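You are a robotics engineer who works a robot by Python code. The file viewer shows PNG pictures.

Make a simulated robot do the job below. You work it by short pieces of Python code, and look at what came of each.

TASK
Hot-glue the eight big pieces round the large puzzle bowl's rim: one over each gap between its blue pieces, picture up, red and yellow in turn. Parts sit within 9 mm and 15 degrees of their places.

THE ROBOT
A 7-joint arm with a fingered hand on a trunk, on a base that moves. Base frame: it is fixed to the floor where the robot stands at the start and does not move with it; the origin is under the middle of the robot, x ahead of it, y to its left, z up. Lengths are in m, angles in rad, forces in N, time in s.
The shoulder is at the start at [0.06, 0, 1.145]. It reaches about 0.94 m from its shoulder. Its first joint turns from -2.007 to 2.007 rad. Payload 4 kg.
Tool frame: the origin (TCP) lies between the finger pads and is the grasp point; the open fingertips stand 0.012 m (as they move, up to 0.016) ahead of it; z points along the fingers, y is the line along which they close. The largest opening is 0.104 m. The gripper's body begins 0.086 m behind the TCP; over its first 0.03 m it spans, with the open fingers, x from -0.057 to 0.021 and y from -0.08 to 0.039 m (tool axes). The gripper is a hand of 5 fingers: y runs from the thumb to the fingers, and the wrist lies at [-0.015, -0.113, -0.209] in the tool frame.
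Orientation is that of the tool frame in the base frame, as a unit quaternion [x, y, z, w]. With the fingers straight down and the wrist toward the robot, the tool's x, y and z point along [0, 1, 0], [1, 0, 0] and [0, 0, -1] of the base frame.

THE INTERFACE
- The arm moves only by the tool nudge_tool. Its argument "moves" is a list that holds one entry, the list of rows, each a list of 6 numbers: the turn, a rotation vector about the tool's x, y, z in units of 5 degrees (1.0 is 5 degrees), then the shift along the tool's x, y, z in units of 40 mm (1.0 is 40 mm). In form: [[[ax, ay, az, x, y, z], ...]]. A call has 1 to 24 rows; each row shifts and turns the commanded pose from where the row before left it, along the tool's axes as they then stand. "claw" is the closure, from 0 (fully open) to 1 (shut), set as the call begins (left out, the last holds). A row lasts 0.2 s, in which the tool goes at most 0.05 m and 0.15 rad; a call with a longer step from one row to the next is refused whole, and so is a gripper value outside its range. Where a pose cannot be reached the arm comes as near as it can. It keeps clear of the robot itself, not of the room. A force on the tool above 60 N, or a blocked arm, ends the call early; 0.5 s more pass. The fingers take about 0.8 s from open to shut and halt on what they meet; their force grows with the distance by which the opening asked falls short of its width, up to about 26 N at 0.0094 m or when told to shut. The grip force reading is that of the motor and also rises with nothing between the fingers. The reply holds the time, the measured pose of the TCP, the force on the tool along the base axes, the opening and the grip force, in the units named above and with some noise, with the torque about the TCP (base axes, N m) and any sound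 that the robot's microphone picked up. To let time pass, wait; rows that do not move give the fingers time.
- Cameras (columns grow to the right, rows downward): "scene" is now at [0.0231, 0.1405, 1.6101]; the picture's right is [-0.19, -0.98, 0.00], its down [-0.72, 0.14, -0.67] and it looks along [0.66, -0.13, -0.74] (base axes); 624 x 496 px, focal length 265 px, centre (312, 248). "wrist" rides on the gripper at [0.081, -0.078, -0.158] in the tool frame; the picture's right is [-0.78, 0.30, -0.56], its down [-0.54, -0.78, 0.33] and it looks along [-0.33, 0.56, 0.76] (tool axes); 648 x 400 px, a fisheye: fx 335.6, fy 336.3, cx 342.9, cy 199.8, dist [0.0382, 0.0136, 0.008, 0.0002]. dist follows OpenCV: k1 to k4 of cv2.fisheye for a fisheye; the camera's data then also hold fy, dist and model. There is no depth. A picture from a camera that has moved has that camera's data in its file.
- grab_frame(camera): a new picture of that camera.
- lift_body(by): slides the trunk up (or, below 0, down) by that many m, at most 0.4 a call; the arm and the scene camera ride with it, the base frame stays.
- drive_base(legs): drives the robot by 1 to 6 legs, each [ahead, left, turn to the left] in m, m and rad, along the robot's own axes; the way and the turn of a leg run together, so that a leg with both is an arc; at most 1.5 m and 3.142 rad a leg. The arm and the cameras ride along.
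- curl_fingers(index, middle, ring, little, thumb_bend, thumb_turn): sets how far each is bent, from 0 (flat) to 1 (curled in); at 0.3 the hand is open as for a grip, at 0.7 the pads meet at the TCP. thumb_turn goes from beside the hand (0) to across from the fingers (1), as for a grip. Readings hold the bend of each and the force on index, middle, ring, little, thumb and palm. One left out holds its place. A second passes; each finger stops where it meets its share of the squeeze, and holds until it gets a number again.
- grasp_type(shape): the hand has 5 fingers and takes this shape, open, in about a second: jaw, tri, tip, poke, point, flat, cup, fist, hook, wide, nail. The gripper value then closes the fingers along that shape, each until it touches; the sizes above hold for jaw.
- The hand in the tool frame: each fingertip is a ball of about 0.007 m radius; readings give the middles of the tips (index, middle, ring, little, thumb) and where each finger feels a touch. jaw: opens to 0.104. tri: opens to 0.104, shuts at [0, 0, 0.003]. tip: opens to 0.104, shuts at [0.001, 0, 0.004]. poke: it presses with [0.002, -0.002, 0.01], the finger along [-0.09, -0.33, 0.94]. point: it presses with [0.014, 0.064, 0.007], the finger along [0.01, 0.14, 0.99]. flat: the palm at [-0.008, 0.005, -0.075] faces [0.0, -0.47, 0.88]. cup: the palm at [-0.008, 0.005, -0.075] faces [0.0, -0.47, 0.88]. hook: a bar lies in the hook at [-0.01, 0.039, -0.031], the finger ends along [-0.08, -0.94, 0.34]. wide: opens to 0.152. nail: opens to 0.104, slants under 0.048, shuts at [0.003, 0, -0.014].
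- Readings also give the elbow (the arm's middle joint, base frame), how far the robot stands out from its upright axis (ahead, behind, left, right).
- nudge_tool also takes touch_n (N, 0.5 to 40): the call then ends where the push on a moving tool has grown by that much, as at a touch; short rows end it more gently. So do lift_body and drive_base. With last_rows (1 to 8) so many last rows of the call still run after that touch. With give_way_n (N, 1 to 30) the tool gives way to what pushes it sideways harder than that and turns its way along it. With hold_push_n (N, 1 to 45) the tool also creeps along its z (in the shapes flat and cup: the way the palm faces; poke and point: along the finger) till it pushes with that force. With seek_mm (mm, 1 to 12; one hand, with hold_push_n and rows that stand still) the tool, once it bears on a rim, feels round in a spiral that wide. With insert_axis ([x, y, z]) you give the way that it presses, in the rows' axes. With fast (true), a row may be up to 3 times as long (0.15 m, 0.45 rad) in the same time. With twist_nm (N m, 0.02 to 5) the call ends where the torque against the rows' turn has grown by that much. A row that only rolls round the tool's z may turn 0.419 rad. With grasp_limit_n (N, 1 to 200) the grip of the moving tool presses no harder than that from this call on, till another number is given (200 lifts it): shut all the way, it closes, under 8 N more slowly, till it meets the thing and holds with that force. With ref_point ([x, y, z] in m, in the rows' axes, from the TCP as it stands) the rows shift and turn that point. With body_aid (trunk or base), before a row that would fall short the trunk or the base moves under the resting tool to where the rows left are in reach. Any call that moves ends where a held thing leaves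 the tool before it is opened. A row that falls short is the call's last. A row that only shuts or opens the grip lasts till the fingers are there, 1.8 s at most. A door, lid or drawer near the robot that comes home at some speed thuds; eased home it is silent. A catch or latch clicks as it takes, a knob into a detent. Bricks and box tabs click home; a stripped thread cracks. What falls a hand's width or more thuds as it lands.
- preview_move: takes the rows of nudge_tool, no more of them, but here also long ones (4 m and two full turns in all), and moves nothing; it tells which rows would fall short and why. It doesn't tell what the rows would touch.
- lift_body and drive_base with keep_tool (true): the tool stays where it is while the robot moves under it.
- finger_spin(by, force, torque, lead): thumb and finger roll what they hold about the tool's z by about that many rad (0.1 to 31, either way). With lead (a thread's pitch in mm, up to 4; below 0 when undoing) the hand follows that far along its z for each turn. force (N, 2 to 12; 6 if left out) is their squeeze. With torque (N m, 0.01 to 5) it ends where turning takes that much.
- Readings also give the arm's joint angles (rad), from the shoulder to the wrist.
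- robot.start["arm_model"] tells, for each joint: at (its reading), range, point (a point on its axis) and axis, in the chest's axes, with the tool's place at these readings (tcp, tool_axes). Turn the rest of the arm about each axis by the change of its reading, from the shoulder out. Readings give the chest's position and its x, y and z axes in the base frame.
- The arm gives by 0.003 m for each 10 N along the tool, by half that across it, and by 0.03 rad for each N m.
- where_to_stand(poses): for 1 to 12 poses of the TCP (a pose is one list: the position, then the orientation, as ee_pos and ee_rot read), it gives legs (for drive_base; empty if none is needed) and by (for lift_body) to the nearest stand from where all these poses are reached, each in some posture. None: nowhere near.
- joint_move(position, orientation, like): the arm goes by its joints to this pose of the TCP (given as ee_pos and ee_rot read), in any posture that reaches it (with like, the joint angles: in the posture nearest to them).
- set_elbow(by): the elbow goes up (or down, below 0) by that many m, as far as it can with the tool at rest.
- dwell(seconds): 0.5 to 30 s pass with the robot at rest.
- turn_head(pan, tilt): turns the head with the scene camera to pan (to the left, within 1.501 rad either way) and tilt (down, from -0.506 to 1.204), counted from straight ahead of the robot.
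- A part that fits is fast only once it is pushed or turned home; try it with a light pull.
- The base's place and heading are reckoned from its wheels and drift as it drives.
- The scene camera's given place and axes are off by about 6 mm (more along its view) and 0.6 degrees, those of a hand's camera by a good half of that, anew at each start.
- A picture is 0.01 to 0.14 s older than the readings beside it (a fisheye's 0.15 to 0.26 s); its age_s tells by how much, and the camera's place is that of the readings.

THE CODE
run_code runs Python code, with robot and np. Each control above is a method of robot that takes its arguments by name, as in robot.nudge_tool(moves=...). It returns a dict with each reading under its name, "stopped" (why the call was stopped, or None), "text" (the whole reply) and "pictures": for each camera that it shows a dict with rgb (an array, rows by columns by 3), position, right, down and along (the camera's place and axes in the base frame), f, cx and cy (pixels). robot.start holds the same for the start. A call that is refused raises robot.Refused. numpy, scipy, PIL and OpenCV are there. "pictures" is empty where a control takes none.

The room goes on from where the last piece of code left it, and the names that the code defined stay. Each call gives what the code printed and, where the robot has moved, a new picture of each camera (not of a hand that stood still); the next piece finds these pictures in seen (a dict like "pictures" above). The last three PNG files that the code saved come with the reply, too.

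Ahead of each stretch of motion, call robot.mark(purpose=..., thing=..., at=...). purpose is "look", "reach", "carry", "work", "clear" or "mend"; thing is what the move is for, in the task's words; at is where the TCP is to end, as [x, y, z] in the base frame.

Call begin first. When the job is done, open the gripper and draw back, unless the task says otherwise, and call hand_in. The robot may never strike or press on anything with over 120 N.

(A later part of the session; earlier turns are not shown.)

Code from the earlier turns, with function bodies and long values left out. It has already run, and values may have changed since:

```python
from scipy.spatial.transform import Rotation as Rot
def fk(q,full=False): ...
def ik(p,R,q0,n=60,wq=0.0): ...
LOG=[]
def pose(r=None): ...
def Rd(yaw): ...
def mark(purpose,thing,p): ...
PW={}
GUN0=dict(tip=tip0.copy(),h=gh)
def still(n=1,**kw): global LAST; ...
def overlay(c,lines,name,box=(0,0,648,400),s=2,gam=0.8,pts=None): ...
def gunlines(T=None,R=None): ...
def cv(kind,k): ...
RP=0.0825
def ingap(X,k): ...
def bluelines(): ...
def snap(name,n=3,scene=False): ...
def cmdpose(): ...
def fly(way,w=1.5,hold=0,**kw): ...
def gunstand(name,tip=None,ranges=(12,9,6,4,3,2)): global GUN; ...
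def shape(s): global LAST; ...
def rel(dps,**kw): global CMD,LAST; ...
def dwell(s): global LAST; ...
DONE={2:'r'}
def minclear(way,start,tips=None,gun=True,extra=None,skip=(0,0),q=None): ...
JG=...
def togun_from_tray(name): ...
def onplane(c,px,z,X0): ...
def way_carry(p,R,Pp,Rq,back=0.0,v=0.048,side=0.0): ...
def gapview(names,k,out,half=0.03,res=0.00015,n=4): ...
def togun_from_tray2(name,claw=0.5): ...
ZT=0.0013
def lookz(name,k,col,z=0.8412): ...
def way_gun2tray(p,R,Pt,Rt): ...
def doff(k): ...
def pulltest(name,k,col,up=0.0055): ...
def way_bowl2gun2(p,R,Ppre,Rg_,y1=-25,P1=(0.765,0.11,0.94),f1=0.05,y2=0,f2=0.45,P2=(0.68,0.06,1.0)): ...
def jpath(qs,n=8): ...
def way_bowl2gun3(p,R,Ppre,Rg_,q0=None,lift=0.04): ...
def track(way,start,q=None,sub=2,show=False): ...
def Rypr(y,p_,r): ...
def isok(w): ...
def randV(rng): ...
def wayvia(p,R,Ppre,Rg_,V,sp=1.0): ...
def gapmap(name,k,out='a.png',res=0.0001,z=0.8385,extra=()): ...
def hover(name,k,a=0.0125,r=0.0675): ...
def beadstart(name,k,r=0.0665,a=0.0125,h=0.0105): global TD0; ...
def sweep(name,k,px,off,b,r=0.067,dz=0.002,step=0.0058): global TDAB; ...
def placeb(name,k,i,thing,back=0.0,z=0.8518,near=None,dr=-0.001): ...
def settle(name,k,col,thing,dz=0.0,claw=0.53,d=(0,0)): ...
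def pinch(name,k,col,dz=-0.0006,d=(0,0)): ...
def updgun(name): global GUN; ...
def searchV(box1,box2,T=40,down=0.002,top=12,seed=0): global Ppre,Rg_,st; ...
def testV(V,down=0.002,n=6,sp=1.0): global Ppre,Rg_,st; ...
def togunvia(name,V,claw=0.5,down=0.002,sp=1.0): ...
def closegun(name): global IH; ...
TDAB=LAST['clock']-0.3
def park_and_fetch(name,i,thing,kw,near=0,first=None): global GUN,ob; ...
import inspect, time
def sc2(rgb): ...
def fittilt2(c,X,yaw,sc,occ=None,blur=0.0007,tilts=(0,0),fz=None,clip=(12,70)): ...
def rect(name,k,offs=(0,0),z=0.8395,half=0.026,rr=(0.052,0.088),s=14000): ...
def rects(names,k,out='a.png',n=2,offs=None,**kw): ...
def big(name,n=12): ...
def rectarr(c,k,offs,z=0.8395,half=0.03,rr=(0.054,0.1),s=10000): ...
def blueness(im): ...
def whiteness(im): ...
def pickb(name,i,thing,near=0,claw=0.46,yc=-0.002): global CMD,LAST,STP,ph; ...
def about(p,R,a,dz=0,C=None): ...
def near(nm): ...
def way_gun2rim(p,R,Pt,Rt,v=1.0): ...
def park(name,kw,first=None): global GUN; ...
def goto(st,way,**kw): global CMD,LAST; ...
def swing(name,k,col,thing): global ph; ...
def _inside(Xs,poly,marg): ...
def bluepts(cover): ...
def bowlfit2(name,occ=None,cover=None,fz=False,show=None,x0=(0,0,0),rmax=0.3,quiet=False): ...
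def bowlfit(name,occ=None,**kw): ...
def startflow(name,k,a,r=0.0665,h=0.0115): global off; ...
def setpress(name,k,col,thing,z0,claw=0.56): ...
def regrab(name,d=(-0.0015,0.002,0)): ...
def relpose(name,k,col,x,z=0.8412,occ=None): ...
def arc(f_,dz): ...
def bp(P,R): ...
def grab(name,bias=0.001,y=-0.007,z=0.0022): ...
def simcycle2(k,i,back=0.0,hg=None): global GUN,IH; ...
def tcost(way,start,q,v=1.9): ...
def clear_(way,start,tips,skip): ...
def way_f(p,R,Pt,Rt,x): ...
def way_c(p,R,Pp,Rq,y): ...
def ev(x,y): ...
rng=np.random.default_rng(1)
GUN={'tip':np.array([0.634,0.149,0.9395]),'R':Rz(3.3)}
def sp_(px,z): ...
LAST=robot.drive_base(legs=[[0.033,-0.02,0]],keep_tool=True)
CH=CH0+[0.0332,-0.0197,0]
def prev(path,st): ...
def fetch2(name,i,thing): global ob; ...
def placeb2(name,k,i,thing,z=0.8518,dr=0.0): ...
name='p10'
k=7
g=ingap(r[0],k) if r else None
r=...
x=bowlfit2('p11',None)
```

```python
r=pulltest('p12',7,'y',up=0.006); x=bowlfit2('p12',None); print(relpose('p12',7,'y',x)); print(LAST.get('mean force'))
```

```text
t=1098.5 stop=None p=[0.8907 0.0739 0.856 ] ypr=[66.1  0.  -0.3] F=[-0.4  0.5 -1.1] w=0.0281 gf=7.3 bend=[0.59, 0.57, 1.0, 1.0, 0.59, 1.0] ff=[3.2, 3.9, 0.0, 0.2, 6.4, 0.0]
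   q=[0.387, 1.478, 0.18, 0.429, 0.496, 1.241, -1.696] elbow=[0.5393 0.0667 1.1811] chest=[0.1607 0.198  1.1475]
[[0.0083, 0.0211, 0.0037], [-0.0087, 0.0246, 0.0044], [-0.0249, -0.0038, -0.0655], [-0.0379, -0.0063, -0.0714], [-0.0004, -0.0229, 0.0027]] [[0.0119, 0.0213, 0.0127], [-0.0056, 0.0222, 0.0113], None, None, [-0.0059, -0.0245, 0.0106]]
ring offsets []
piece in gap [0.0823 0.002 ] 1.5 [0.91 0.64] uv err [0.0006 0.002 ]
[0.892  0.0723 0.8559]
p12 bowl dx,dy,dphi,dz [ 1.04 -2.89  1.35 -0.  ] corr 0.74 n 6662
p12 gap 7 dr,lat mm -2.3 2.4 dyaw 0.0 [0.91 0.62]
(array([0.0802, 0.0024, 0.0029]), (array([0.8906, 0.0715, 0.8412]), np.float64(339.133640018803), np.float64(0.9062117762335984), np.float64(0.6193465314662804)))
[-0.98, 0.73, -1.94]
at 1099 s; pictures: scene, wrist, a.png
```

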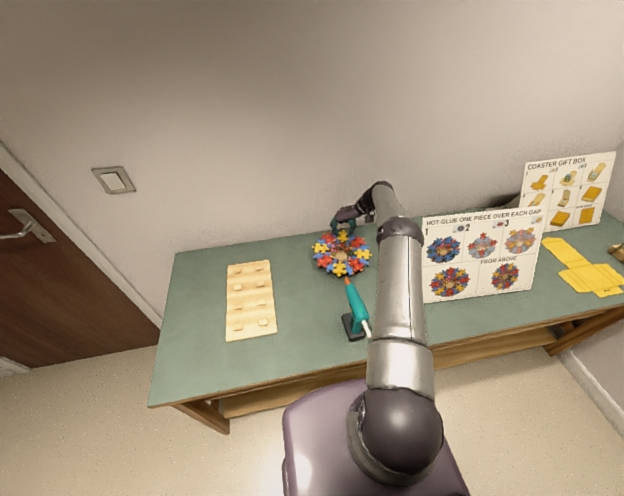

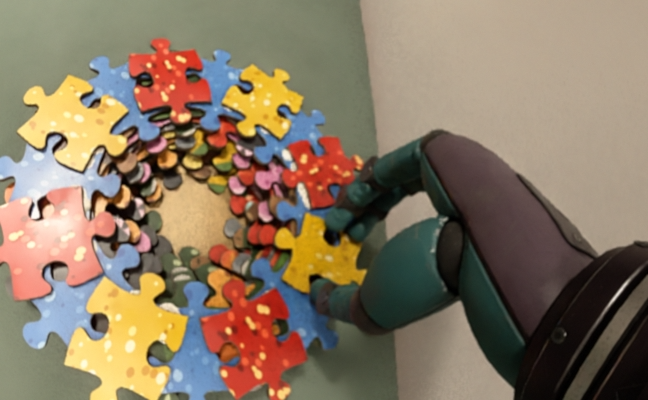

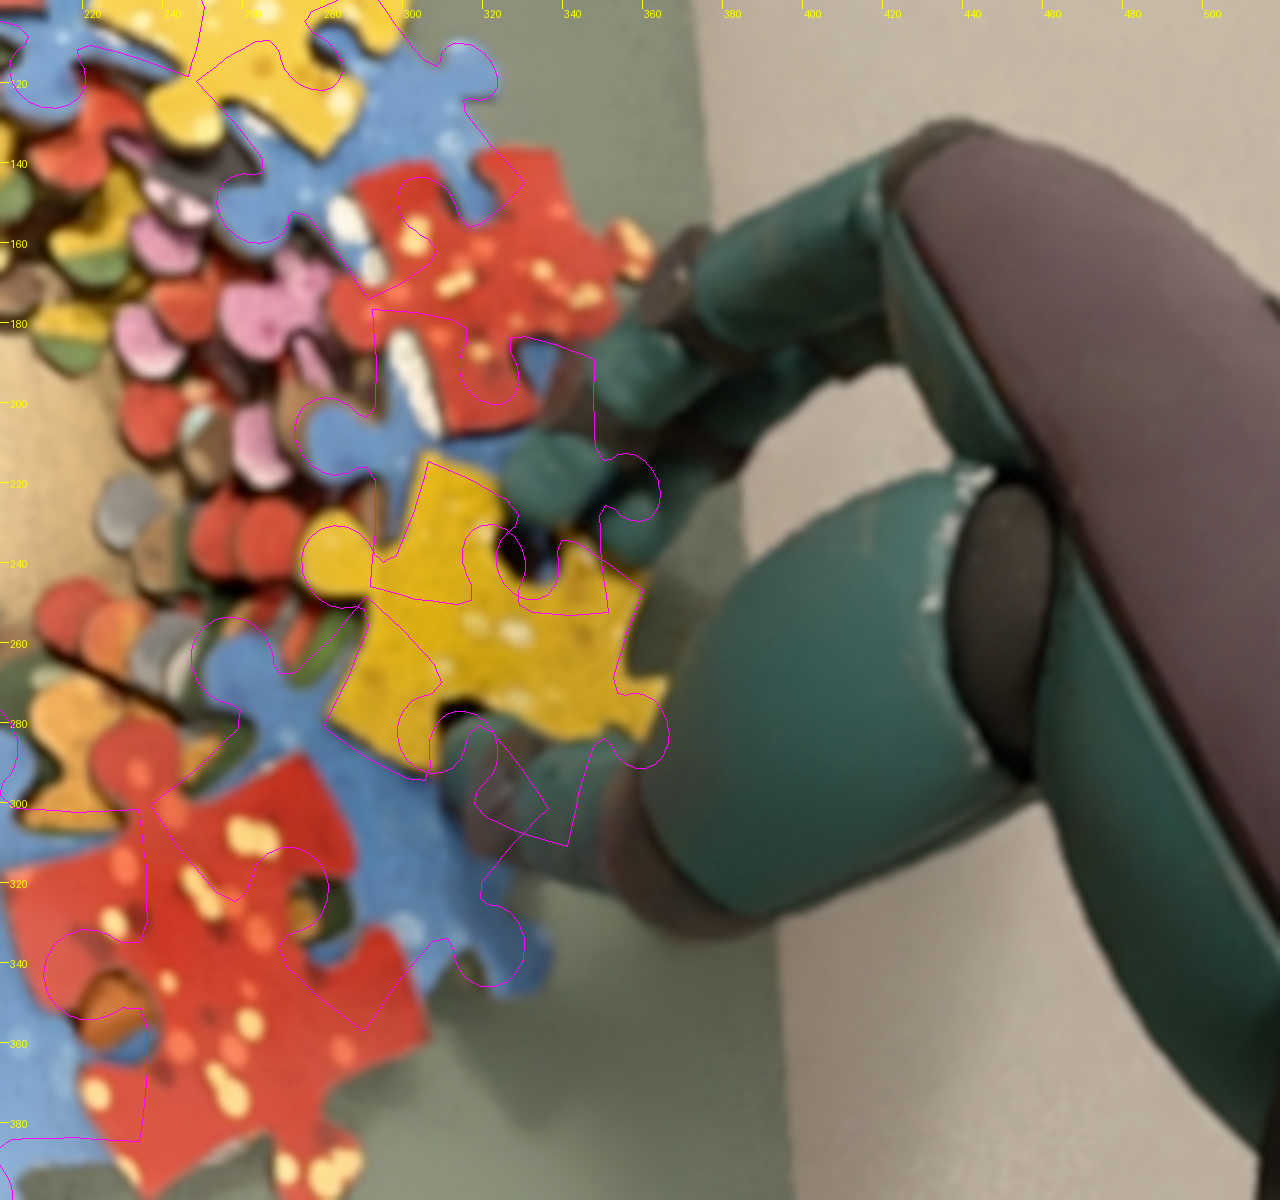

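```python
DONE[7]='y'
print(GUN0)
for j,r in enumerate(LOG[:60]):
    p,R=pose(r); e=Rot.from_matrix(R@Rd(0).T).as_euler('ZYX',degrees=True)
    print(j,r['clock'],p.round(3),e.round(0),r['grip_width'],r['grasp_force'],r['contact_force'],np.round(r['joint angles'],1),r.get('finger forces'),r['stopped'])
```

```text
[0.1, 0.0, 0.1, 0.0, 0.0, 0.1] None
11 47.0 [0.434 0.046 0.881] [175.   0. -27.] 0.089 0.0 [-0.3, -1.0, -0.3] [ 1.5  1.4  1.2  1.8 -0.9  1.8 -3. ] [0.0, 0.1, 0.1, 0.0, 0.1, 0.0] None
12 50.2 [0.432 0.077 0.823] [174.  -0. -25.] 0.089 0.1 [0.2, 0.6, 0.0] [ 1.4  1.5  1.2  1.8 -1.   1.6 -2.9] [0.0, 0.0, 0.0, 0.1, 0.0, 0.0] None
13 51.9 [0.431 0.08  0.824] [174.  -0. -25.] 0.0426 0.2 [0.2, -1.3, 0.3] [ 1.4  1.5  1.2  1.8 -1.   1.6 -2.9] [0.0, 0.0, 0.3, 0.1, 0.0, 0.1] None
14 53.0 [0.431 0.08  0.824] [174.  -0. -25.] 0.0299 18.3 [-0.2, 0.2, -0.4] [ 1.4  1.5  1.2  1.8 -1.   1.6 -2.9] [10.4, 4.3, 1.5, 0.1, 15.8, 0.0] None
15 54.8 [0.482 0.101 0.857] [174.  -0. -25.] 0.0264 26.4 [-0.4, -0.2, -3.5] [ 1.3  1.5  1.2  1.7 -0.9  1.7 -2.9] [15.1, 5.2, 2.6, 0.0, 23.2, 0.0] None
16 59.4 [0.487 0.159 0.894] [-175.   -0.   65.] 0.0259 25.8 [-0.7, -0.7, -3.1] [ 0.1  1.2  0.5  1.7 -0.9  1.8 -1.7] [14.3, 6.6, 2.9, 0.1, 23.9, 0.0] None
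17 60.3 [0.489 0.159 0.87 ] [-176.   -1.   64.] 0.0259 26.0 [0.3, 0.4, -4.0] [ 0.1  1.3  0.5  1.7 -0.9  1.8 -1.7] [14.3, 6.4, 3.1, 0.0, 23.9, 0.0] None
18 61.9 [0.486 0.159 0.863] [-175.   -1.   64.] 0.0263 26.4 [0.2, 0.3, -1.1] [ 0.1  1.3  0.5  1.7 -0.9  1.7 -1.7] [15.6, 6.1, 2.6, 0.0, 24.9, 0.0] stopped in row 5: the force on the tool changed by as much as was asked; the commanded pose now lies on the row's line, as far along as the tool got
19 62.3 [0.486 0.158 0.863] [-175.   -1.   64.] 0.0263 25.8 [0.1, 0.5, -0.8] [ 0.1  1.3  0.5  1.7 -0.9  1.7 -1.7] [15.6, 6.2, 2.9, 0.0, 25.0, 0.1] None
20 65.7 [0.487 0.215 0.882] [-175.   -1.   64.] 0.0958 0.0 [0.5, -0.6, 0.2] [-0.1  1.3  0.5  1.6 -0.8  1.8 -1.7] [0.0, 0.1, 0.0, 0.0, 0.0, 0.0] None
21 71.0 [0.499 0.099 1.059] [ 57. -10.  16.] 0.0958 0.1 [0.7, 0.1, 1.1] [ 1.4  0.6  0.8  1.9  0.4  1.2 -1.8] [0.0, 0.0, 0.0, 0.0, 0.1, 0.0] None
22 73.9 [0.489 0.101 0.886] [  6. -10.  75.] 0.0966 0.1 [0.9, -0.1, 0.3] [ 1.4  1.4  0.5  1.7  0.7  1.2 -1.5] [0.0, 0.0, 0.0, 0.0, 0.0, 0.0] None
23 75.9 [0.487 0.162 0.87 ] [  6. -11.  75.] 0.0957 0.1 [-0.2, -0.2, 0.7] [ 1.4  1.4  0.5  1.8  0.7  1.1 -1.6] [0.0, 0.0, 0.0, 0.0, 0.0, 0.1] None
24 79.5 [0.487 0.162 0.87 ] [  6. -11.  75.] 0.0562 14.2 [1.5, -0.4, 0.5] [ 1.4  1.4  0.5  1.8  0.7  1.1 -1.6] [3.5, 4.9, 7.3, 0.1, 12.9, 0.1] None
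25 80.5 [0.486 0.162 0.87 ] [  6. -11.  75.] 0.0681 13.5 [0.6, 0.0, 1.7] [ 1.4  1.4  0.5  1.8  0.7  1.1 -1.6] [0.0, 5.7, 8.1, 0.0, 13.3, 0.1] None
26 81.7 [0.487 0.162 0.9  ] [  6. -11.  75.] 0.0666 14.8 [-0.3, 0.2, -4.1] [ 1.4  1.3  0.5  1.9  0.8  1.1 -1.6] [0.0, 9.9, 6.3, 0.0, 12.5, 0.0] None
27 86.6 [0.827 0.179 0.992] [-36.  63. 119.] 0.0648 13.9 [0.2, 0.5, -3.7] [ 0.8  1.1  0.8  1.8  2.8  0.5 -1. ] [0.0, 9.1, 7.7, 0.1, 11.8, 0.0] None
28 87.7 [0.82  0.19  0.978] [-36.  63. 119.] 0.0648 14.6 [0.4, -0.6, -3.2] [ 0.8  1.2  0.8  1.8  2.8  0.6 -1. ] [0.0, 9.2, 7.7, 0.1, 11.6, 0.1] None
29 88.6 [0.819 0.19  0.978] [-36.  63. 119.] 0.0529 17.4 [0.0, 0.3, -3.9] [ 0.8  1.2  0.8  1.8  2.8  0.6 -1. ] [7.5, 6.6, 6.0, 0.0, 14.2, 0.0] None
30 89.5 [0.819 0.19  0.978] [-36.  63. 119.] 0.0514 17.6 [0.3, 0.7, -3.9] [ 0.8  1.2  0.8  1.8  2.8  0.6 -1. ] [8.2, 6.3, 6.0, 0.0, 14.6, 0.0] None
31 90.8 [0.82  0.189 0.971] [-36.  63. 119.] 0.0278 26.2 [-0.1, -0.2, -3.4] [ 0.8  1.2  0.8  1.8  2.7  0.6 -1. ] [13.7, 15.3, 0.5, 0.2, 25.7, 0.0] None
32 92.0 [0.82  0.189 0.971] [-36.  63. 119.] 0.0276 12.5 [-0.3, 0.4, -4.0] [ 0.8  1.2  0.8  1.8  2.7  0.6 -1. ] [9.9, 9.1, 0.1, 0.1, 15.1, 0.0] None
33 93.1 [0.816 0.203 0.967] [-36.  63. 119.] 0.0274 9.7 [0.7, -0.7, -3.7] [ 0.8  1.2  0.8  1.8  2.8  0.6 -1. ] [8.4, 7.8, 0.0, 0.8, 12.5, 0.0] None
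34 94.3 [0.815 0.203 0.966] [-36.  63. 119.] 0.0267 26.4 [-0.9, 0.0, -3.5] [ 0.8  1.2  0.8  1.8  2.8  0.6 -1. ] [14.8, 13.9, 0.0, 0.5, 24.9, 0.0] None
35 95.5 [0.815 0.203 0.966] [-36.  63. 119.] 0.027 10.2 [-0.4, -0.7, -3.8] [ 0.8  1.2  0.8  1.8  2.8  0.6 -1. ] [8.2, 8.3, 0.0, 1.8, 13.3, 0.1] None
36 99.7 [0.477 0.158 0.882] [  5. -14.  85.] 0.0265 10.6 [-0.1, 0.4, -3.4] [ 1.2  1.4  0.3  1.8  0.9  1.4 -1.7] [7.1, 6.4, 0.0, 1.0, 12.9, 0.1] None
37 101.5 [0.481 0.158 0.869] [  4. -15.  81.] 0.0272 9.9 [-0.2, -0.2, -2.3] [ 1.3  1.4  0.3  1.8  0.9  1.3 -1.7] [6.9, 6.7, 0.0, 0.1, 13.5, 0.0] stopped in row 6: the force on the tool changed by as much as was asked; the commanded pose now lies on the row's line, as far along as the tool got
38 102.3 [0.481 0.158 0.869] [  4. -15.  81.] 0.0987 0.0 [-0.4, -0.3, -0.1] [ 1.3  1.4  0.3  1.8  0.9  1.3 -1.7] [0.0, 0.0, 0.0, 0.0, 0.0, 0.0] None
39 104.6 [0.497 0.089 0.884] [  4. -15.  81.] 0.098 0.0 [0.1, 0.3, -0.6] [ 1.3  1.4  0.3  1.6  0.9  1.5 -1.6] [0.1, 0.1, 0.1, 0.1, 0.1, 0.0] None
40 110.5 [0.811 0.419 0.845] [-1.  0. -0.] 0.0602 0.2 [0.1, -0.2, 1.0] [-0.7  1.2 -0.6  1.3  0.8  0.2 -0.1] [0.0, 0.0, 0.0, 0.0, 0.0, 0.0] None
41 111.7 [0.819 0.416 0.82 ] [-2. -0.  0.] 0.0549 0.1 [0.3, 0.0, -0.3] [-0.7  1.2 -0.5  1.3  0.8  0.2 -0.1] [0.1, 0.0, 0.0, 0.1, 0.1, 0.0] None
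42 113.0 [0.819 0.417 0.82 ] [-2. -0.  0.] 0.0394 7.9 [-0.2, 0.1, -0.4] [-0.7  1.2 -0.5  1.3  0.8  0.2 -0.1] [2.3, 4.2, 0.0, 0.0, 6.9, 0.0] None
43 117.2 [0.896 0.12  0.86 ] [-80.   0.   0.] 0.0384 8.0 [-0.8, -0.6, -0.6] [-0.3  1.6 -1.3  0.5  0.7  1.2  1.3] [3.4, 4.8, 0.0, 0.0, 8.8, 0.0] None
44 119.0 [0.894 0.12  0.851] [-80.   0.  -0.] 0.0386 7.9 [-0.1, -0.5, 0.9] [-0.2  1.6 -1.3  0.5  0.7  1.2  1.4] [3.2, 5.5, 0.0, 0.0, 9.2, 0.0] stopped in row 7: the force on the tool changed by as much as was asked; the commanded pose now lies on the row's line, as far along as the tool got
45 121.1 [0.895 0.121 0.861] [-80.   0.  -0.] 0.0571 0.0 [0.0, 0.1, 1.0] [-0.3  1.6 -1.3  0.5  0.7  1.2  1.3] [0.0, 0.1, 0.0, 0.0, 0.1, 0.1] None
46 122.2 [0.895 0.121 0.861] [-80.   0.  -0.] 0.01 3.7 [0.0, -0.1, -0.6] [-0.3  1.6 -1.3  0.5  0.7  1.2  1.3] [0.0, 0.0, 0.0, 0.0, 0.0, 0.0] None
47 124.3 [0.896 0.122 0.853] [-80.   0.  -0.] 0.0074 0.0 [0.1, 0.0, 1.8] [-0.2  1.6 -1.3  0.5  0.7  1.2  1.4] [1.5, 0.0, 0.0, 0.1, 0.0, 0.0] stopped in row 6: the force on the tool changed by as much as was asked; the commanded pose now lies on the row's line, as far along as the tool got
48 125.1 [0.895 0.122 0.853] [-80.   0.   0.] 0.0073 0.0 [1.1, -0.8, 2.3] [-0.3  1.6 -1.3  0.5  0.7  1.2  1.4] [2.1, 0.0, 0.0, 0.0, 0.1, 0.0] None
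49 133.1 [0.895 0.122 0.853] [-80.   0.  -0.] 0.0083 0.1 [0.0, -1.3, 2.0] [-0.3  1.6 -1.3  0.5  0.7  1.2  1.4] [0.6, 1.2, 0.1, 0.0, 0.0, 0.0] None
50 134.7 [0.892 0.12  0.852] [-80.   0.  -0.] 0.0083 0.0 [0.2, 0.1, 1.2] [-0.3  1.6 -1.3  0.5  0.7  1.2  1.3] [0.0, 0.5, 0.0, 0.0, 1.6, 0.1] None
51 135.8 [0.894 0.122 0.864] [-80.   0.  -0.] 0.0578 0.1 [-0.1, -0.3, 0.7] [-0.3  1.6 -1.3  0.5  0.7  1.2  1.3] [0.1, 0.1, 0.0, 0.1, 0.0, 0.0] None
52 165.8 [0.894 0.122 0.864] [-80.   0.  -0.] 0.0571 0.0 [0.0, -0.6, -0.2] [-0.3  1.6 -1.3  0.5  0.7  1.2  1.3] [0.0, 0.0, 0.0, 0.0, 0.1, 0.1] None
53 167.2 [0.9   0.126 0.851] [-73.  -0.  -0.] 0.0571 0.0 [0.1, -0.7, -0.4] [-0.3  1.6 -1.3  0.6  0.7  1.1  1.2] [0.0, 0.0, 0.0, 0.0, 0.0, 0.1] None
54 168.6 [0.898 0.125 0.852] [-73.  -0.  -0.] 0.0306 6.0 [0.7, -0.1, 2.7] [-0.3  1.6 -1.3  0.6  0.7  1.1  1.2] [1.7, 3.4, 0.0, 0.0, 5.2, 0.0] None
55 170.2 [0.894 0.125 0.852] [-73.  -0.  -0.] 0.0302 6.5 [0.4, -1.1, 3.0] [-0.3  1.6 -1.3  0.6  0.7  1.   1.2] [2.9, 3.3, 0.0, 0.0, 5.5, 0.1] None
56 171.2 [0.893 0.125 0.862] [-73.  -0.  -0.] 0.0294 4.2 [-0.2, 0.1, -0.1] [-0.3  1.6 -1.3  0.6  0.7  1.1  1.2] [1.5, 2.0, 0.0, 0.0, 3.8, 0.0] None
57 172.8 [0.85  0.15  0.887] [-58.  -0.  -0.] 0.029 4.5 [-0.5, -0.6, 0.2] [-0.5  1.4 -1.2  1.1  0.8  0.7  0.8] [1.3, 1.8, 0.1, 0.1, 3.9, 0.0] None
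58 175.7 [0.821 0.417 0.839] [-0. -0.  0.] 0.0294 4.0 [0.4, 1.0, -0.8] [-0.6  1.2 -0.5  1.3  0.7  0.2 -0.1] [1.4, 1.5, 0.0, 0.1, 3.6, 0.0] None
59 177.1 [0.824 0.422 0.83 ] [-0. -0.  0.] 0.0297 4.7 [0.2, -0.2, 0.3] [-0.6  1.2 -0.5  1.3  0.7  0.2 -0.1] [1.3, 2.0, 0.0, 0.0, 3.8, 0.0] stopped in row 4: the force on the tool changed by as much as was asked; the commanded pose now lies on the row's line, as far along as the tool got
at 1099 s; pictures: none, as the robot has not moved
```

```python
print(GUN0)
for j,r in enumerate(LOG[:11]):
    p,R=pose(r); e=Rot.from_matrix(R@Rd(0).T).as_euler('ZYX',degrees=True)
    print(j,r['clock'],p.round(3),e.round(0),r['grip_width'],r['grasp_force'],r['contact_force'],np.round(r['joint angles'],1),r.get('finger forces'),(r['stopped'] or '')[:30],r.get('shape')); 
    if r['grasp_force']>3: print('     ',r['fingertips'],r.get('touch'))
```

```text
{'tip': array([0.4901, 0.1287, 0.941 ]), 'h': np.float64(137.00694729386458)}
0 5.2 [0.715 0.362 0.97 ] [ 5.  0. -0.] 0.1036 0.0 [0.0, 0.4, 0.1] [-0.5  0.6 -0.3  1.8  0.   0.1  0.2] [0.0, 0.1, 0.0, 0.0, 0.1, 0.1]  jaw
1 8.3 [0.826 0.052 0.97 ] [25. -0.  0.] 0.1036 0.1 [-0.4, -0.2, -0.1] [ 0.8  1.1  0.7  1.1 -0.1  0.6 -0.8] [0.0, 0.1, 0.0, 0.0, 0.0, 0.0]  jaw
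2 10.6 [0.584 0.052 1.051] [47.  0. -0.] 0.1036 0.1 [0.6, 0.5, -0.2] [ 1.5  0.7  1.1  1.8  0.   0.8 -1.4] [0.1, 0.1, 0.0, 0.0, 0.0, 0.0]  jaw
3 12.0 [0.57  0.055 0.942] [47. -0.  0.] 0.0801 0.2 [-0.4, 0.5, 1.2] [ 1.4  0.9  1.   1.9 -0.1  0.6 -1.4] [0.0, 0.1, 0.0, 0.1, 0.0, 0.0]  jaw
4 15.3 [0.569 0.055 0.942] [47. -0.  0.] 0.0277 25.7 [0.4, 0.5, -0.1] [ 1.4  0.9  1.   1.9 -0.1  0.6 -1.4] [16.4, 5.5, 2.6, 0.1, 24.4, 0.1]  jaw
      [[0.0053, 0.0224, 0.0056], [-0.0111, 0.0225, 0.0038], [-0.0277, 0.0216, 0.0], [-0.0428, 0.04, -0.0122], [0.0015, -0.0242, 0.0033]] [[0.005, 0.0181, 0.0037], [-0.0105, 0.0167, 0.003], [-0.0282, 0.0175, 0.0005], None, [0.0017, -0.0196, 0.0024]]
5 16.9 [0.569 0.054 0.968] [47. -0.  0.] 0.0274 26.3 [-0.7, -0.6, -3.9] [ 1.4  0.8  1.   1.9 -0.1  0.6 -1.4] [16.1, 5.3, 3.1, 0.1, 24.4, 0.0]  jaw
      [[0.0043, 0.0216, 0.0053], [-0.0111, 0.0225, 0.0038], [-0.0277, 0.0216, 0.0], [-0.0428, 0.04, -0.0122], [-0.0005, -0.0252, 0.003]] [[0.0041, 0.0182, 0.0037], [-0.0114, 0.0171, 0.003], [-0.0271, 0.0167, 0.0009], None, [-0.0007, -0.0202, 0.0018]]
6 22.2 [0.508 0.15  0.949] [-88.  -0.   0.] 0.0272 25.7 [-0.5, -0.2, -4.2] [ 0.3  0.4  0.5  2.2  2.  -1.  -0.6] [15.9, 5.3, 3.3, 0.0, 24.0, 0.0]  jaw
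      [[0.0043, 0.0216, 0.0053], [-0.0111, 0.0225, 0.0038], [-0.0274, 0.0221, -0.0007], [-0.0428, 0.04, -0.0122], [-0.0016, -0.0249, 0.0031]] [[0.0038, 0.0169, 0.0045], [-0.0112, 0.0175, 0.0024], [-0.0269, 0.0172, 0.0014], None, [-0.0012, -0.0198, 0.002]]
7 23.8 [0.506 0.149 0.942] [-88.   0.  -0.] 0.0272 26.3 [0.5, 0.1, -2.9] [ 0.3  0.5  0.5  2.2  2.  -1.  -0.6] [16.0, 5.3, 3.3, 0.1, 24.4, 0.1] stopped in row 5: the force on jaw
      [[0.0043, 0.0216, 0.0053], [-0.0111, 0.0225, 0.0038], [-0.0274, 0.0221, -0.0007], [-0.0428, 0.04, -0.0122], [-0.0016, -0.0249, 0.0031]] [[0.0047, 0.0169, 0.0036], [-0.0111, 0.0174, 0.0027], [-0.0266, 0.0176, 0.0011], None, [-0.0004, -0.0201, 0.0014]]
8 27.1 [0.508 0.151 1.022] [-88.   0.  -0.] 0.1017 0.1 [0.4, -0.7, 0.2] [ 0.3  0.2  0.5  2.2  2.3 -1.1 -0.9] [0.0, 0.1, 0.0, 0.1, 0.0, 0.1]  jaw
9 31.7 [0.485 0.05  0.921] [ 3. -0. 90.] 0.0961 0.2 [-0.2, -0.2, -0.2] [ 1.3  1.3  0.3  1.6  0.8  1.5 -1.2] [0.0, 0.0, 0.1, 0.0, 0.0, 0.1]  jaw
10 42.8 [0.469 0.06  0.96 ] [60. -0.  0.] 0.0961 0.0 [0.2, -0.9, -0.7] [ 1.3  0.6  0.6  2.1  0.4  0.8 -2.2] [0.1, 0.0, 0.1, 0.0, 0.0, 0.1]  jaw
at 1099 s; pictures: none, as the robot has not moved
```

```python
snap('q0',3,scene=True); updgun('q0'); print(GUN)
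hg=np.degrees(np.arctan2(GUN['R'][1,0],GUN['R'][0,0]))
Pg=GUN['tip']+GUN['R']@[-0.108,0,0]; Pg[2]=0.942; Rg_=Rd(hg-90)
st=cmdpose(); p,R=st; p=p-[0,0,0.003]
def way_togun(p,R,V):
    return [(p+[0,0,0.001],R,1,1,2),(p+[-0.003,0,0.03],R,0.02)]+[(np.array(v[:3]),Rypr(*v[3:]),0.046,0.145) for v in V]+[(Pg+[0,0,0.075],Rg_,0.046,0.145)]
V=[(0.80,0.11,0.97,20,0,0),(0.63,0.15,1.03,-45,0,0)]
w=way_togun(p,R,V); q=minclear(w,st,skip=(4,0)); print(isok(w))
Q,e=track(w,st,show=True)
Pf=np.array([0.569,0.055,0.942]); Rf=Rd(47)
s2=(Pg,Rg_); q,_=ik(Pg-CH,Rg_,q); print(q.round(2))
w2=[(Pg+[0,0,0.018],Rg_,0.012),((Pg+Pf)/2+[0.015,0,0.022],Rd((hg-90+47)/2),0.046,0.145),(Pf+[0,0,0.016],Rf,0.046,0.145),(Pf+[0,0,0.004],Rf,0.008)]
q=minclear(w2,s2,JG,False,None,(0,0),q); print((fk(q,True)[2][[3,5]]+CH).round(2))
```

```text
scene gun tip [0.6298 0.1443 0.9395] h 3.2 handle [0.5055 0.1373] score 227.2
{'tip': array([0.6328, 0.1453, 0.9395]), 'R': array([[ 0.9992, -0.0404,  0.    ],
       [ 0.0404,  0.9992,  0.    ],
       [ 0.    ,  0.    ,  1.    ]])}
   rows 24 {'wall': (48, 4), 'card': (42, 4), 'bowl': (26, 4), 'gun': (49, 22)} ik 0.0002 dq [1.6 0.7 1.6 1.2 0.2 0.8 1.2] q [-1.39  1.15 -1.68  2.24  0.67  0.92  0.9 ]
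True
[0.89  0.073 0.857] [ 0.39  1.48  0.18  0.42  0.49  1.25 -1.69] [0.54 0.07 1.18]
[0.89  0.073 0.856] [ 0.39  1.48  0.18  0.42  0.49  1.25 -1.69] [0.54 0.07 1.18]
[0.89  0.073 0.862] [ 0.39  1.47  0.18  0.43  0.49  1.25 -1.69] [0.54 0.06 1.18]
[0.887 0.074 0.878] [ 0.4   1.41  0.18  0.51  0.5   1.23 -1.68] [0.54 0.06 1.2 ]
[0.876 0.078 0.895] [ 0.42  1.28  0.18  0.72  0.52  1.1  -1.66] [0.52 0.06 1.25]
[0.861 0.084 0.91 ] [ 0.43  1.14  0.18  0.95  0.57  0.93 -1.6 ] [0.51 0.06 1.29]
[0.846 0.091 0.925] [ 0.43  1.03  0.18  1.14  0.62  0.79 -1.54] [0.49 0.07 1.33]
[0.83  0.097 0.94 ] [ 0.43  0.92  0.17  1.3   0.67  0.66 -1.46] [0.47 0.08 1.36]
[0.815 0.104 0.955] [ 0.4   0.82  0.15  1.43  0.71  0.54 -1.37] [0.45 0.1  1.38]
[0.798 0.11  0.969] [ 0.37  0.73  0.12  1.55  0.75  0.43 -1.27] [0.44 0.11 1.41]
[0.778 0.115 0.978] [ 0.31  0.65  0.07  1.67  0.79  0.33 -1.16] [0.42 0.13 1.42]
[0.757 0.12  0.985] [ 0.23  0.57 -0.    1.78  0.81  0.24 -1.03] [0.4  0.15 1.44]
[0.736 0.125 0.993] [ 0.07  0.5  -0.15  1.87  0.8   0.18 -0.85] [0.39 0.18 1.45]
[0.715 0.13  1.   ] [-0.18  0.46 -0.39  1.95  0.77  0.15 -0.62] [0.37 0.22 1.46]
[0.693 0.135 1.008] [-0.5   0.46 -0.71  2.02  0.72  0.17 -0.37] [0.35 0.27 1.46]
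[0.672 0.14  1.015] [-0.8   0.51 -1.01  2.07  0.68  0.22 -0.14] [0.34 0.32 1.45]
[0.651 0.145 1.023] [-1.04  0.6  -1.25  2.11  0.67  0.31  0.06] [0.32 0.37 1.43]
[0.63  0.149 1.028] [-1.19  0.71 -1.42  2.14  0.67  0.41  0.23] [0.3  0.41 1.41]
[0.61  0.148 1.027] [-1.27  0.82 -1.51  2.17  0.68  0.51  0.38] [0.29 0.44 1.38]
[0.59  0.147 1.025] [-1.32  0.92 -1.57  2.19  0.69  0.61  0.51] [0.29 0.47 1.36]
[0.57  0.145 1.023] [-1.35  1.   -1.61  2.21  0.69  0.71  0.64] [0.28 0.48 1.33]
[0.55  0.143 1.02 ] [-1.37  1.07 -1.65  2.23  0.68  0.8   0.76] [0.28 0.5  1.31]
[0.532 0.142 1.018] [-1.38  1.13 -1.67  2.24  0.67  0.89  0.86] [0.28 0.51 1.3 ]
[0.525 0.141 1.017] [-1.39  1.15 -1.68  2.24  0.67  0.92  0.9 ] [0.28 0.51 1.29]
[-1.31  1.21 -1.42  2.28  0.84  0.75  0.93]
   rows 21 {} ik 0.0002 dq [2.  0.9 1.7 0.3 3.3 0.9 2.2] q [ 1.09  0.58  0.47  2.03 -2.47 -0.66  1.07]
[[ 0.31  0.03  1.44]
 [ 0.5  -0.04  1.16]]
at 1099 s; pictures: scene, wrist
```

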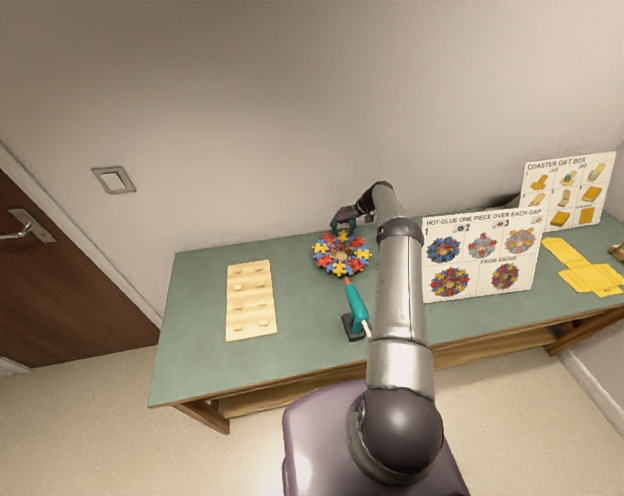

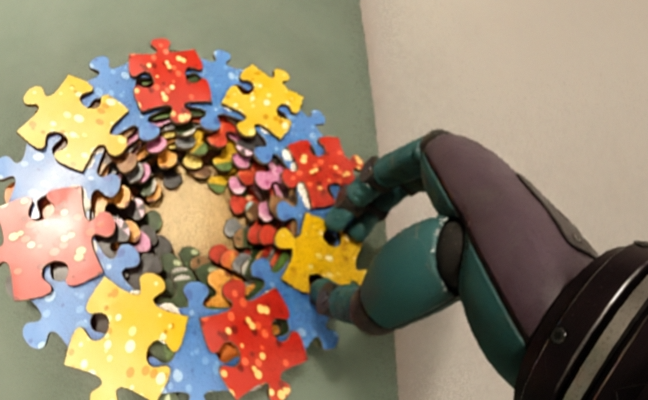

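```python
def way_back(Pg,Rg_,z):
    y0=Rot.from_matrix(Rg_@Rd(0).T).as_euler('ZYX',degrees=True)[0]
    return [(Pg+[0,0,0.018],Rg_,0.012),((Pg+Pf)/2+[z[0],z[1],0.022],Rd((y0+47)/2),0.046,0.145),(Pf+[0,0,0.016],Rf,0.046,0.145),(Pf+[0,0,0.004],Rf,0.008)]
def ev2(x):
    V=[tuple(x[:6]),tuple(x[6:12])]; w=way_togun(p,R,V); Q,e=track(w,st,sub=1); d1=np.abs(np.diff(Q,axis=0)).max()/0.2
    q,_=ik(Pg+[0,0,0.04]-CH,Rg_,Q[-1]); q,_=ik(Pg-CH,Rg_,q); Q2,e2=track(way_back(Pg,Rg_,x[12:]),(Pg,Rg_),q,sub=1); d2=np.abs(np.diff(Q2,axis=0)).max()/0.2
    L=np.abs(np.diff(Q,axis=0)).sum()+np.abs(np.diff(Q2,axis=0)).sum()
    return d1+1.5*d2+0.1*L+max(0,len(Q)-25)*1.0+(e>0.001)*9+(e2>0.001)*9,d1,d2,len(Q)-1,Q[-1],Q2[-1]
xb=np.array([0.80,0.11,0.97,20,0,0,0.63,0.15,1.03,-45,0,0,0.015,0]); best=ev2(xb); print(best)
sx=np.array([0.02,0.03,0.015,6,3,3,0.02,0.03,0.015,6,3,3,0.01,0.01]); lo=np.array([0.72,0.06,0.95,-10,-12,-12,0.58,0.05,1.015,-75,-12,-12,-0.005,-0.02]); hi=np.array([0.85,0.2,1.03,45,12,12,0.7,0.25,1.08,-20,12,12,0.04,0.03])
t0=time.time()
while time.time()-t0<70:
    x=np.clip(xb+rng.normal(size=14)*sx*(rng.random(14)<0.4)*rng.choice([1,2.5]),lo,hi); r=ev2(x)
    if r[0]<best[0]: best,xb=r,x
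print(best,xb.round(3))
```

```text
(np.float64(8.21001894842939), np.float64(1.590439551376787), np.float64(2.494348962767384), 24, array([-1.3877,  1.1408, -1.6743,  2.2435,  0.664 ,  0.9206,  0.9043]), array([ 1.6981,  1.3548,  1.4681,  2.0295, -1.0164,  0.8481, -0.7002]))
(np.float64(3.6712967879673095), np.float64(1.078325326539391), np.float64(0.6116686214380573), 24, array([ 0.7733,  0.344 ,  1.0801,  2.2438,  2.1307, -1.2234, -0.6865]), array([ 1.3378,  0.6871,  0.7882,  2.0299,  0.3309,  0.5666, -1.7867])) [  0.775   0.06    1.015 -10.    -12.      4.957   0.657   0.214   1.015 -48.068  -0.41   10.51    0.038  -0.012]
at 1099 s; pictures: none, as the robot has not moved
```

```python
xn=np.array([0.79,0.095,0.985,10,0,0,0.65,0.13,1.025,-45,0,0,0.015,0])
def ev3(x):
    r=ev2(x); return (r[0]+0.04*np.sum(((x-xn)/sx)**2*np.array([0.3,1,0.5,0.3,1,1,0.3,1,0.5,0.3,1,1,0.5,0.5])),)+r[1:]
best=ev3(xb); t0=time.time()
while time.time()-t0<70:
    x=np.clip(xb+rng.normal(size=14)*sx*(rng.random(14)<0.4)*rng.choice([0.4,1]),lo,hi); r=ev3(x)
    if r[0]<best[0]: best,xb=r,x
print(best,xb.round(3))
for t in range(6):
    r=ev2(xb+rng.normal(size=14)*sx*0.2); print(round(r[1],1),round(r[2],1),r[3],r[4].round(1))
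V=[tuple(xb[:6]),tuple(xb[6:12])]; w=way_togun(p,R,V); q=minclear(w,st,skip=(4,0)); print(isok(w)); Q,e=track(w,st,show=True)
```

```text
(np.float64(4.510345261277185), np.float64(1.1667988551737434), np.float64(0.6209573577963939), 24, array([ 0.7809,  0.3491,  1.0904,  2.2438,  2.1268, -1.2289, -0.6832]), array([ 1.3535,  0.6974,  0.8093,  2.0299,  0.3004,  0.5621, -1.7611])) [  0.785   0.087   0.99    6.11  -11.388   1.203   0.622   0.134   1.025 -49.527  -2.485   2.17    0.03   -0.006]
1.2 0.7 24 [ 0.8  0.4  1.2  2.2  2.1 -1.3 -0.7]
1.2 0.7 24 [ 0.9  0.4  1.2  2.2  2.1 -1.3 -0.6]
1.1 0.6 24 [ 0.8  0.3  1.1  2.2  2.1 -1.2 -0.7]
1.3 0.7 24 [ 0.9  0.4  1.2  2.2  2.1 -1.3 -0.6]
1.2 0.9 24 [ 0.7  0.3  0.9  2.2  2.2 -1.2 -0.7]
1.3 0.7 24 [ 0.9  0.4  1.2  2.2  2.1 -1.3 -0.7]
   rows 24 {'wall': (49, 4), 'card': (37, 5), 'bowl': (27, 4), 'gun': (49, 23)} ik 0.0002 dq [0.7 0.6 1.  1.2 0.7 1.  0.7] q [ 0.74  0.32  1.04  2.24  2.15 -1.2  -0.7 ]
True
[0.89  0.073 0.857] [ 0.39  1.48  0.18  0.42  0.49  1.25 -1.69] [0.54 0.07 1.18]
[0.89  0.073 0.856] [ 0.39  1.48  0.18  0.42  0.49  1.25 -1.69] [0.54 0.07 1.18]
[0.89  0.073 0.862] [ 0.39  1.47  0.18  0.43  0.49  1.25 -1.69] [0.54 0.06 1.18]
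[0.887 0.073 0.879] [ 0.4   1.4   0.18  0.51  0.5   1.22 -1.69] [0.54 0.06 1.2 ]
[0.877 0.074 0.895] [ 0.43  1.28  0.19  0.72  0.53  1.09 -1.68] [0.52 0.06 1.24]
[0.863 0.076 0.909] [ 0.47  1.16  0.21  0.96  0.6   0.92 -1.66] [0.5  0.05 1.29]
[0.85  0.078 0.923] [ 0.51  1.05  0.24  1.15  0.67  0.76 -1.64] [0.48 0.05 1.32]
[0.836 0.08  0.937] [ 0.54  0.95  0.27  1.31  0.75  0.62 -1.63] [0.46 0.05 1.35]
[0.822 0.082 0.952] [ 0.58  0.87  0.32  1.45  0.84  0.47 -1.63] [0.44 0.05 1.37]
[0.809 0.084 0.966] [ 0.64  0.8   0.38  1.58  0.95  0.33 -1.64] [0.42 0.05 1.39]
[0.795 0.085 0.98 ] [ 0.72  0.74  0.5   1.7   1.07  0.17 -1.67] [0.4  0.04 1.4 ]
[0.777 0.089 0.991] [ 0.86  0.72  0.7   1.81  1.16 -0.04 -1.7 ] [0.37 0.02 1.41]
[0.754 0.096 0.997] [ 0.95  0.71  0.86  1.91  1.15 -0.24 -1.59] [0.35 0.01 1.41]
[0.731 0.102 1.002] [ 0.97  0.66  0.92  1.99  1.18 -0.38 -1.46] [0.34 0.02 1.42]
[0.707 0.109 1.007] [ 0.96  0.59  0.95  2.06  1.26 -0.5  -1.36] [0.33 0.04 1.44]
[0.683 0.116 1.012] [ 0.94  0.52  0.97  2.12  1.38 -0.6  -1.28] [0.32 0.06 1.45]
[0.66  0.123 1.017] [ 0.91  0.46  1.    2.16  1.51 -0.7  -1.21] [0.31 0.07 1.46]
[0.636 0.13  1.022] [ 0.89  0.4   1.03  2.18  1.65 -0.79 -1.15] [0.3  0.09 1.47]
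[0.614 0.134 1.024] [ 0.86  0.37  1.05  2.2   1.76 -0.89 -1.08] [0.3  0.1  1.47]
[0.593 0.136 1.023] [ 0.83  0.35  1.05  2.22  1.85 -0.98 -0.99] [0.3  0.11 1.47]
[0.572 0.137 1.021] [ 0.8   0.34  1.06  2.23  1.94 -1.06 -0.9 ] [0.3  0.11 1.47]
[0.551 0.139 1.019] [ 0.77  0.34  1.05  2.24  2.03 -1.13 -0.81] [0.3  0.12 1.48]
[0.532 0.14  1.018] [ 0.76  0.33  1.05  2.24  2.11 -1.19 -0.73] [0.3  0.12 1.48]
[0.525 0.141 1.017] [ 0.75  0.33  1.05  2.24  2.14 -1.21 -0.7 ] [0.3  0.12 1.48]
at 1099 s; pictures: scene, wrist
```

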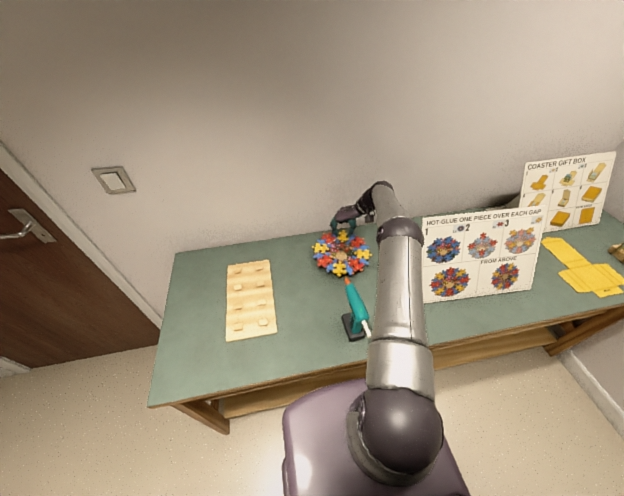

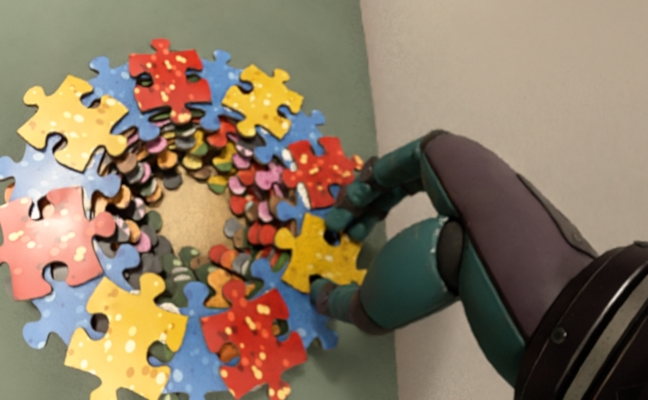

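```python
mark('reach','glue gun',Pg+[0,0,0.075])
fly(w,claw=0.56,grasp_limit_n=200)
if not LAST['stopped']:
    shape('jaw'); snap('q1',3,scene=True)
    overlay(cv('W','q1'),gunlines()+bluelines(),'a.png')
```

```text
t=1105.2 stop=None p=[0.5265 0.1399 1.0175] ypr=[-87.5  -0.   -0.1] F=[0.2 1.  0.9] w=0.0455 gf=0.2 bend=[0.52, 0.52, 0.95, 0.96, 0.53, 1.0] ff=[0.1, 0.0, 0.0, 0.0, 0.0, 0.0]
   q=[0.799, 0.361, 1.105, 2.246, 2.11, -1.227, -0.682] elbow=[0.3046 0.1103 1.4762] chest=[0.1593 0.199  1.1473]
   err mm [ 1.6 -1.1  0.5] deg [-0.02  0.11  0.2 ]
   rows 24  took 6.7
t=1106.1 stop=None p=[0.5266 0.1401 1.0176] ypr=[-87.5  -0.   -0.1] F=[ 0.1  1.  -0.9] w=0.0963 gf=0.1 bend=[0.32, 0.3, 0.37, 0.41, 0.35, 0.98] ff=[0.0, 0.0, 0.0, 0.0, 0.1, 0.1]
   q=[0.799, 0.361, 1.105, 2.246, 2.112, -1.227, -0.682] elbow=[0.3046 0.1103 1.4762] chest=[0.1593 0.199  1.1473]
at 1106 s; pictures: scene, wrist, a.png
```

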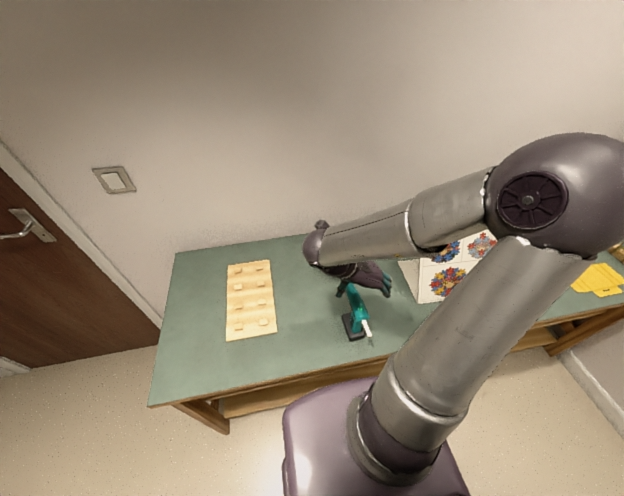

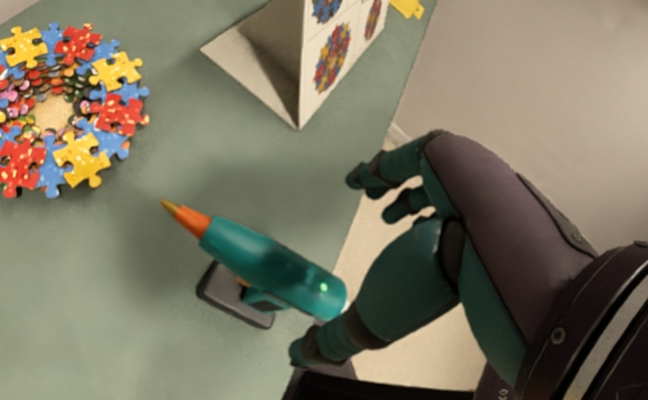

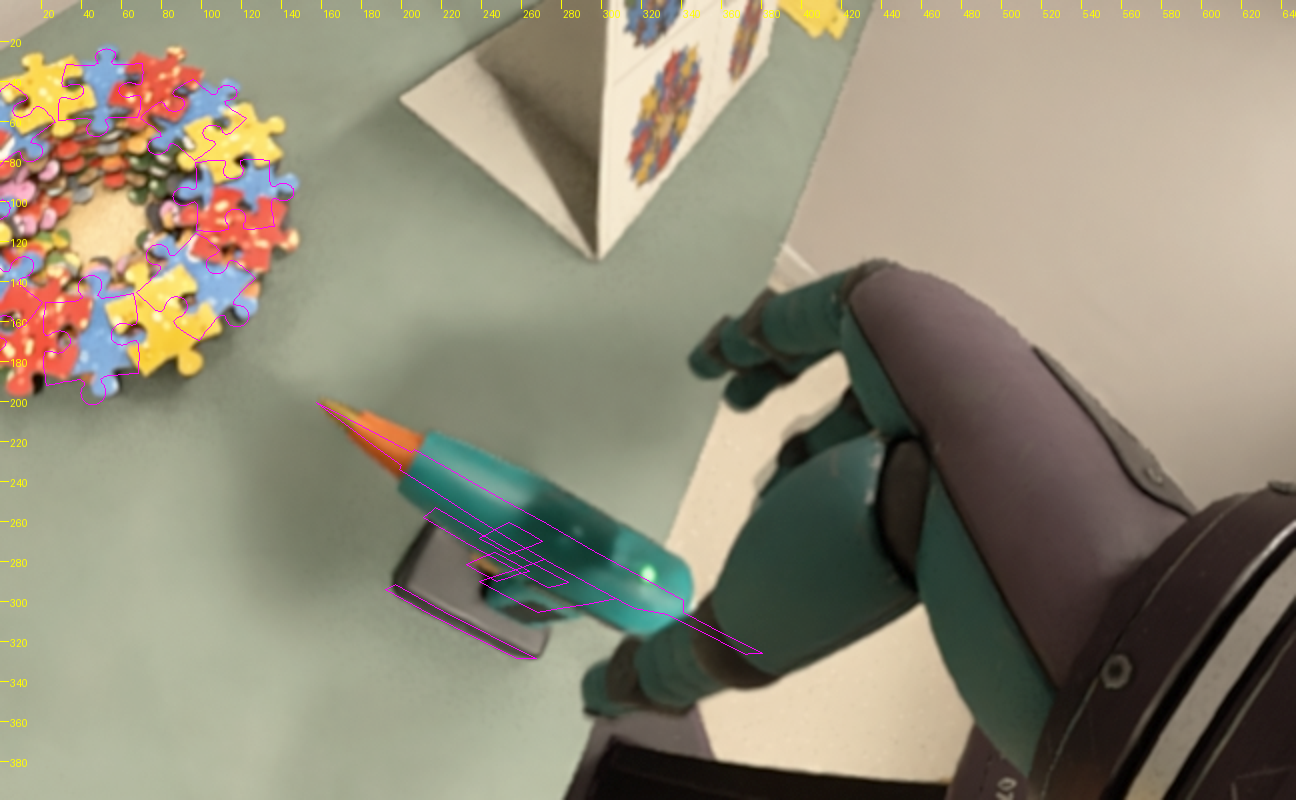

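```python
c=cv('W','q1'); Tt=onplane(c,np.array((160.5,200.3)),0.9395,GUN['tip']); print(Tt)
G1=dict(GUN)
try:
    gunstand('q1',tip=(160.5,200.3),ranges=(6,4,3,2)); print(GUN)
except Exception as e: print(e)
if np.linalg.norm(GUN['tip']-G1['tip'])>0.006: GUN=G1; print('kept')
hg=np.degrees(np.arctan2(GUN['R'][1,0],GUN['R'][0,0]))
Pg=GUN['tip']+GUN['R']@[-0.108,0,0]; Pg[2]=0.942; Rg_=Rd(hg-90); print(Pg,hg)
mark('reach','glue gun',Pg)
fly([(Pg+[0,0,0.03],Rg_,0.03),(Pg,Rg_,0.02)],claw=0.25,grasp_limit_n=200)
print(LAST['finger forces'])
if not LAST['stopped'] and max(LAST['finger forces'])<0.6:
    still(1,claw=1,grasp_limit_n=200); print(LAST['fingertips'],LAST.get('touch'))
snap('q2',3); overlay(cv('W','q2'),gunlines(),'a.png')
```

```text
[0.6315 0.1441 0.9395]
track [0.6315 0.1441 0.9395] [ 3.1  0.  -0. ] n 50 / 104 med 0.35 inl 0.92
{'tip': array([0.6315, 0.1441, 0.9395]), 'R': array([[ 0.9985, -0.0549,  0.    ],
       [ 0.0549,  0.9985,  0.    ],
       [ 0.    ,  0.    ,  1.    ]])}
[0.5236 0.1381 0.942 ] 3.147903422682503
t=1107.9 stop=None p=[0.5245 0.1371 0.9422] ypr=[-86.8   0.1  -0.1] F=[-0.1 -0.   1.3] w=0.0765 gf=0.1 bend=[0.4, 0.4, 0.4, 0.4, 0.41, 0.99] ff=[0.0, 0.0, 0.1, 0.1, 0.0, 0.1]
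   q=[0.616, 0.618, 0.904, 2.288, 1.85, -1.197, -0.408] elbow=[0.3791 0.0826 1.4342] chest=[0.1596 0.1989 1.1473]
   err mm [ 0.9 -1.1  0.2] deg [0.09 0.13 0.05]
   rows 5  took 1.8
[0.0, 0.0, 0.1, 0.1, 0.0, 0.1]
t=1110.2 stop=None p=[0.5244 0.1368 0.9421] ypr=[-87.   -0.   -0.2] F=[-1.3 -1.   0.1] w=0.0296 gf=25.9 bend=[0.6, 0.6, 0.6, 0.65, 0.55, 1.0] ff=[7.7, 4.0, 1.4, 0.2, 12.9, 0.0]
   q=[0.618, 0.618, 0.904, 2.288, 1.852, -1.197, -0.408] elbow=[0.3791 0.0826 1.4342] chest=[0.1596 0.1988 1.1472]
[[0.006, 0.0194, 0.0047], [-0.0115, 0.0204, 0.0044], [-0.0279, 0.0206, -0.0001], [-0.0429, 0.0162, -0.0127], [0.0003, -0.0273, 0.003]] [[0.0057, 0.0143, 0.0041], [-0.0111, 0.0153, 0.0032], [-0.0273, 0.0149, 0.0003], None, [-0.0002, -0.0215, 0.0014]]
at 1110 s; pictures: scene, wrist, a.png
```

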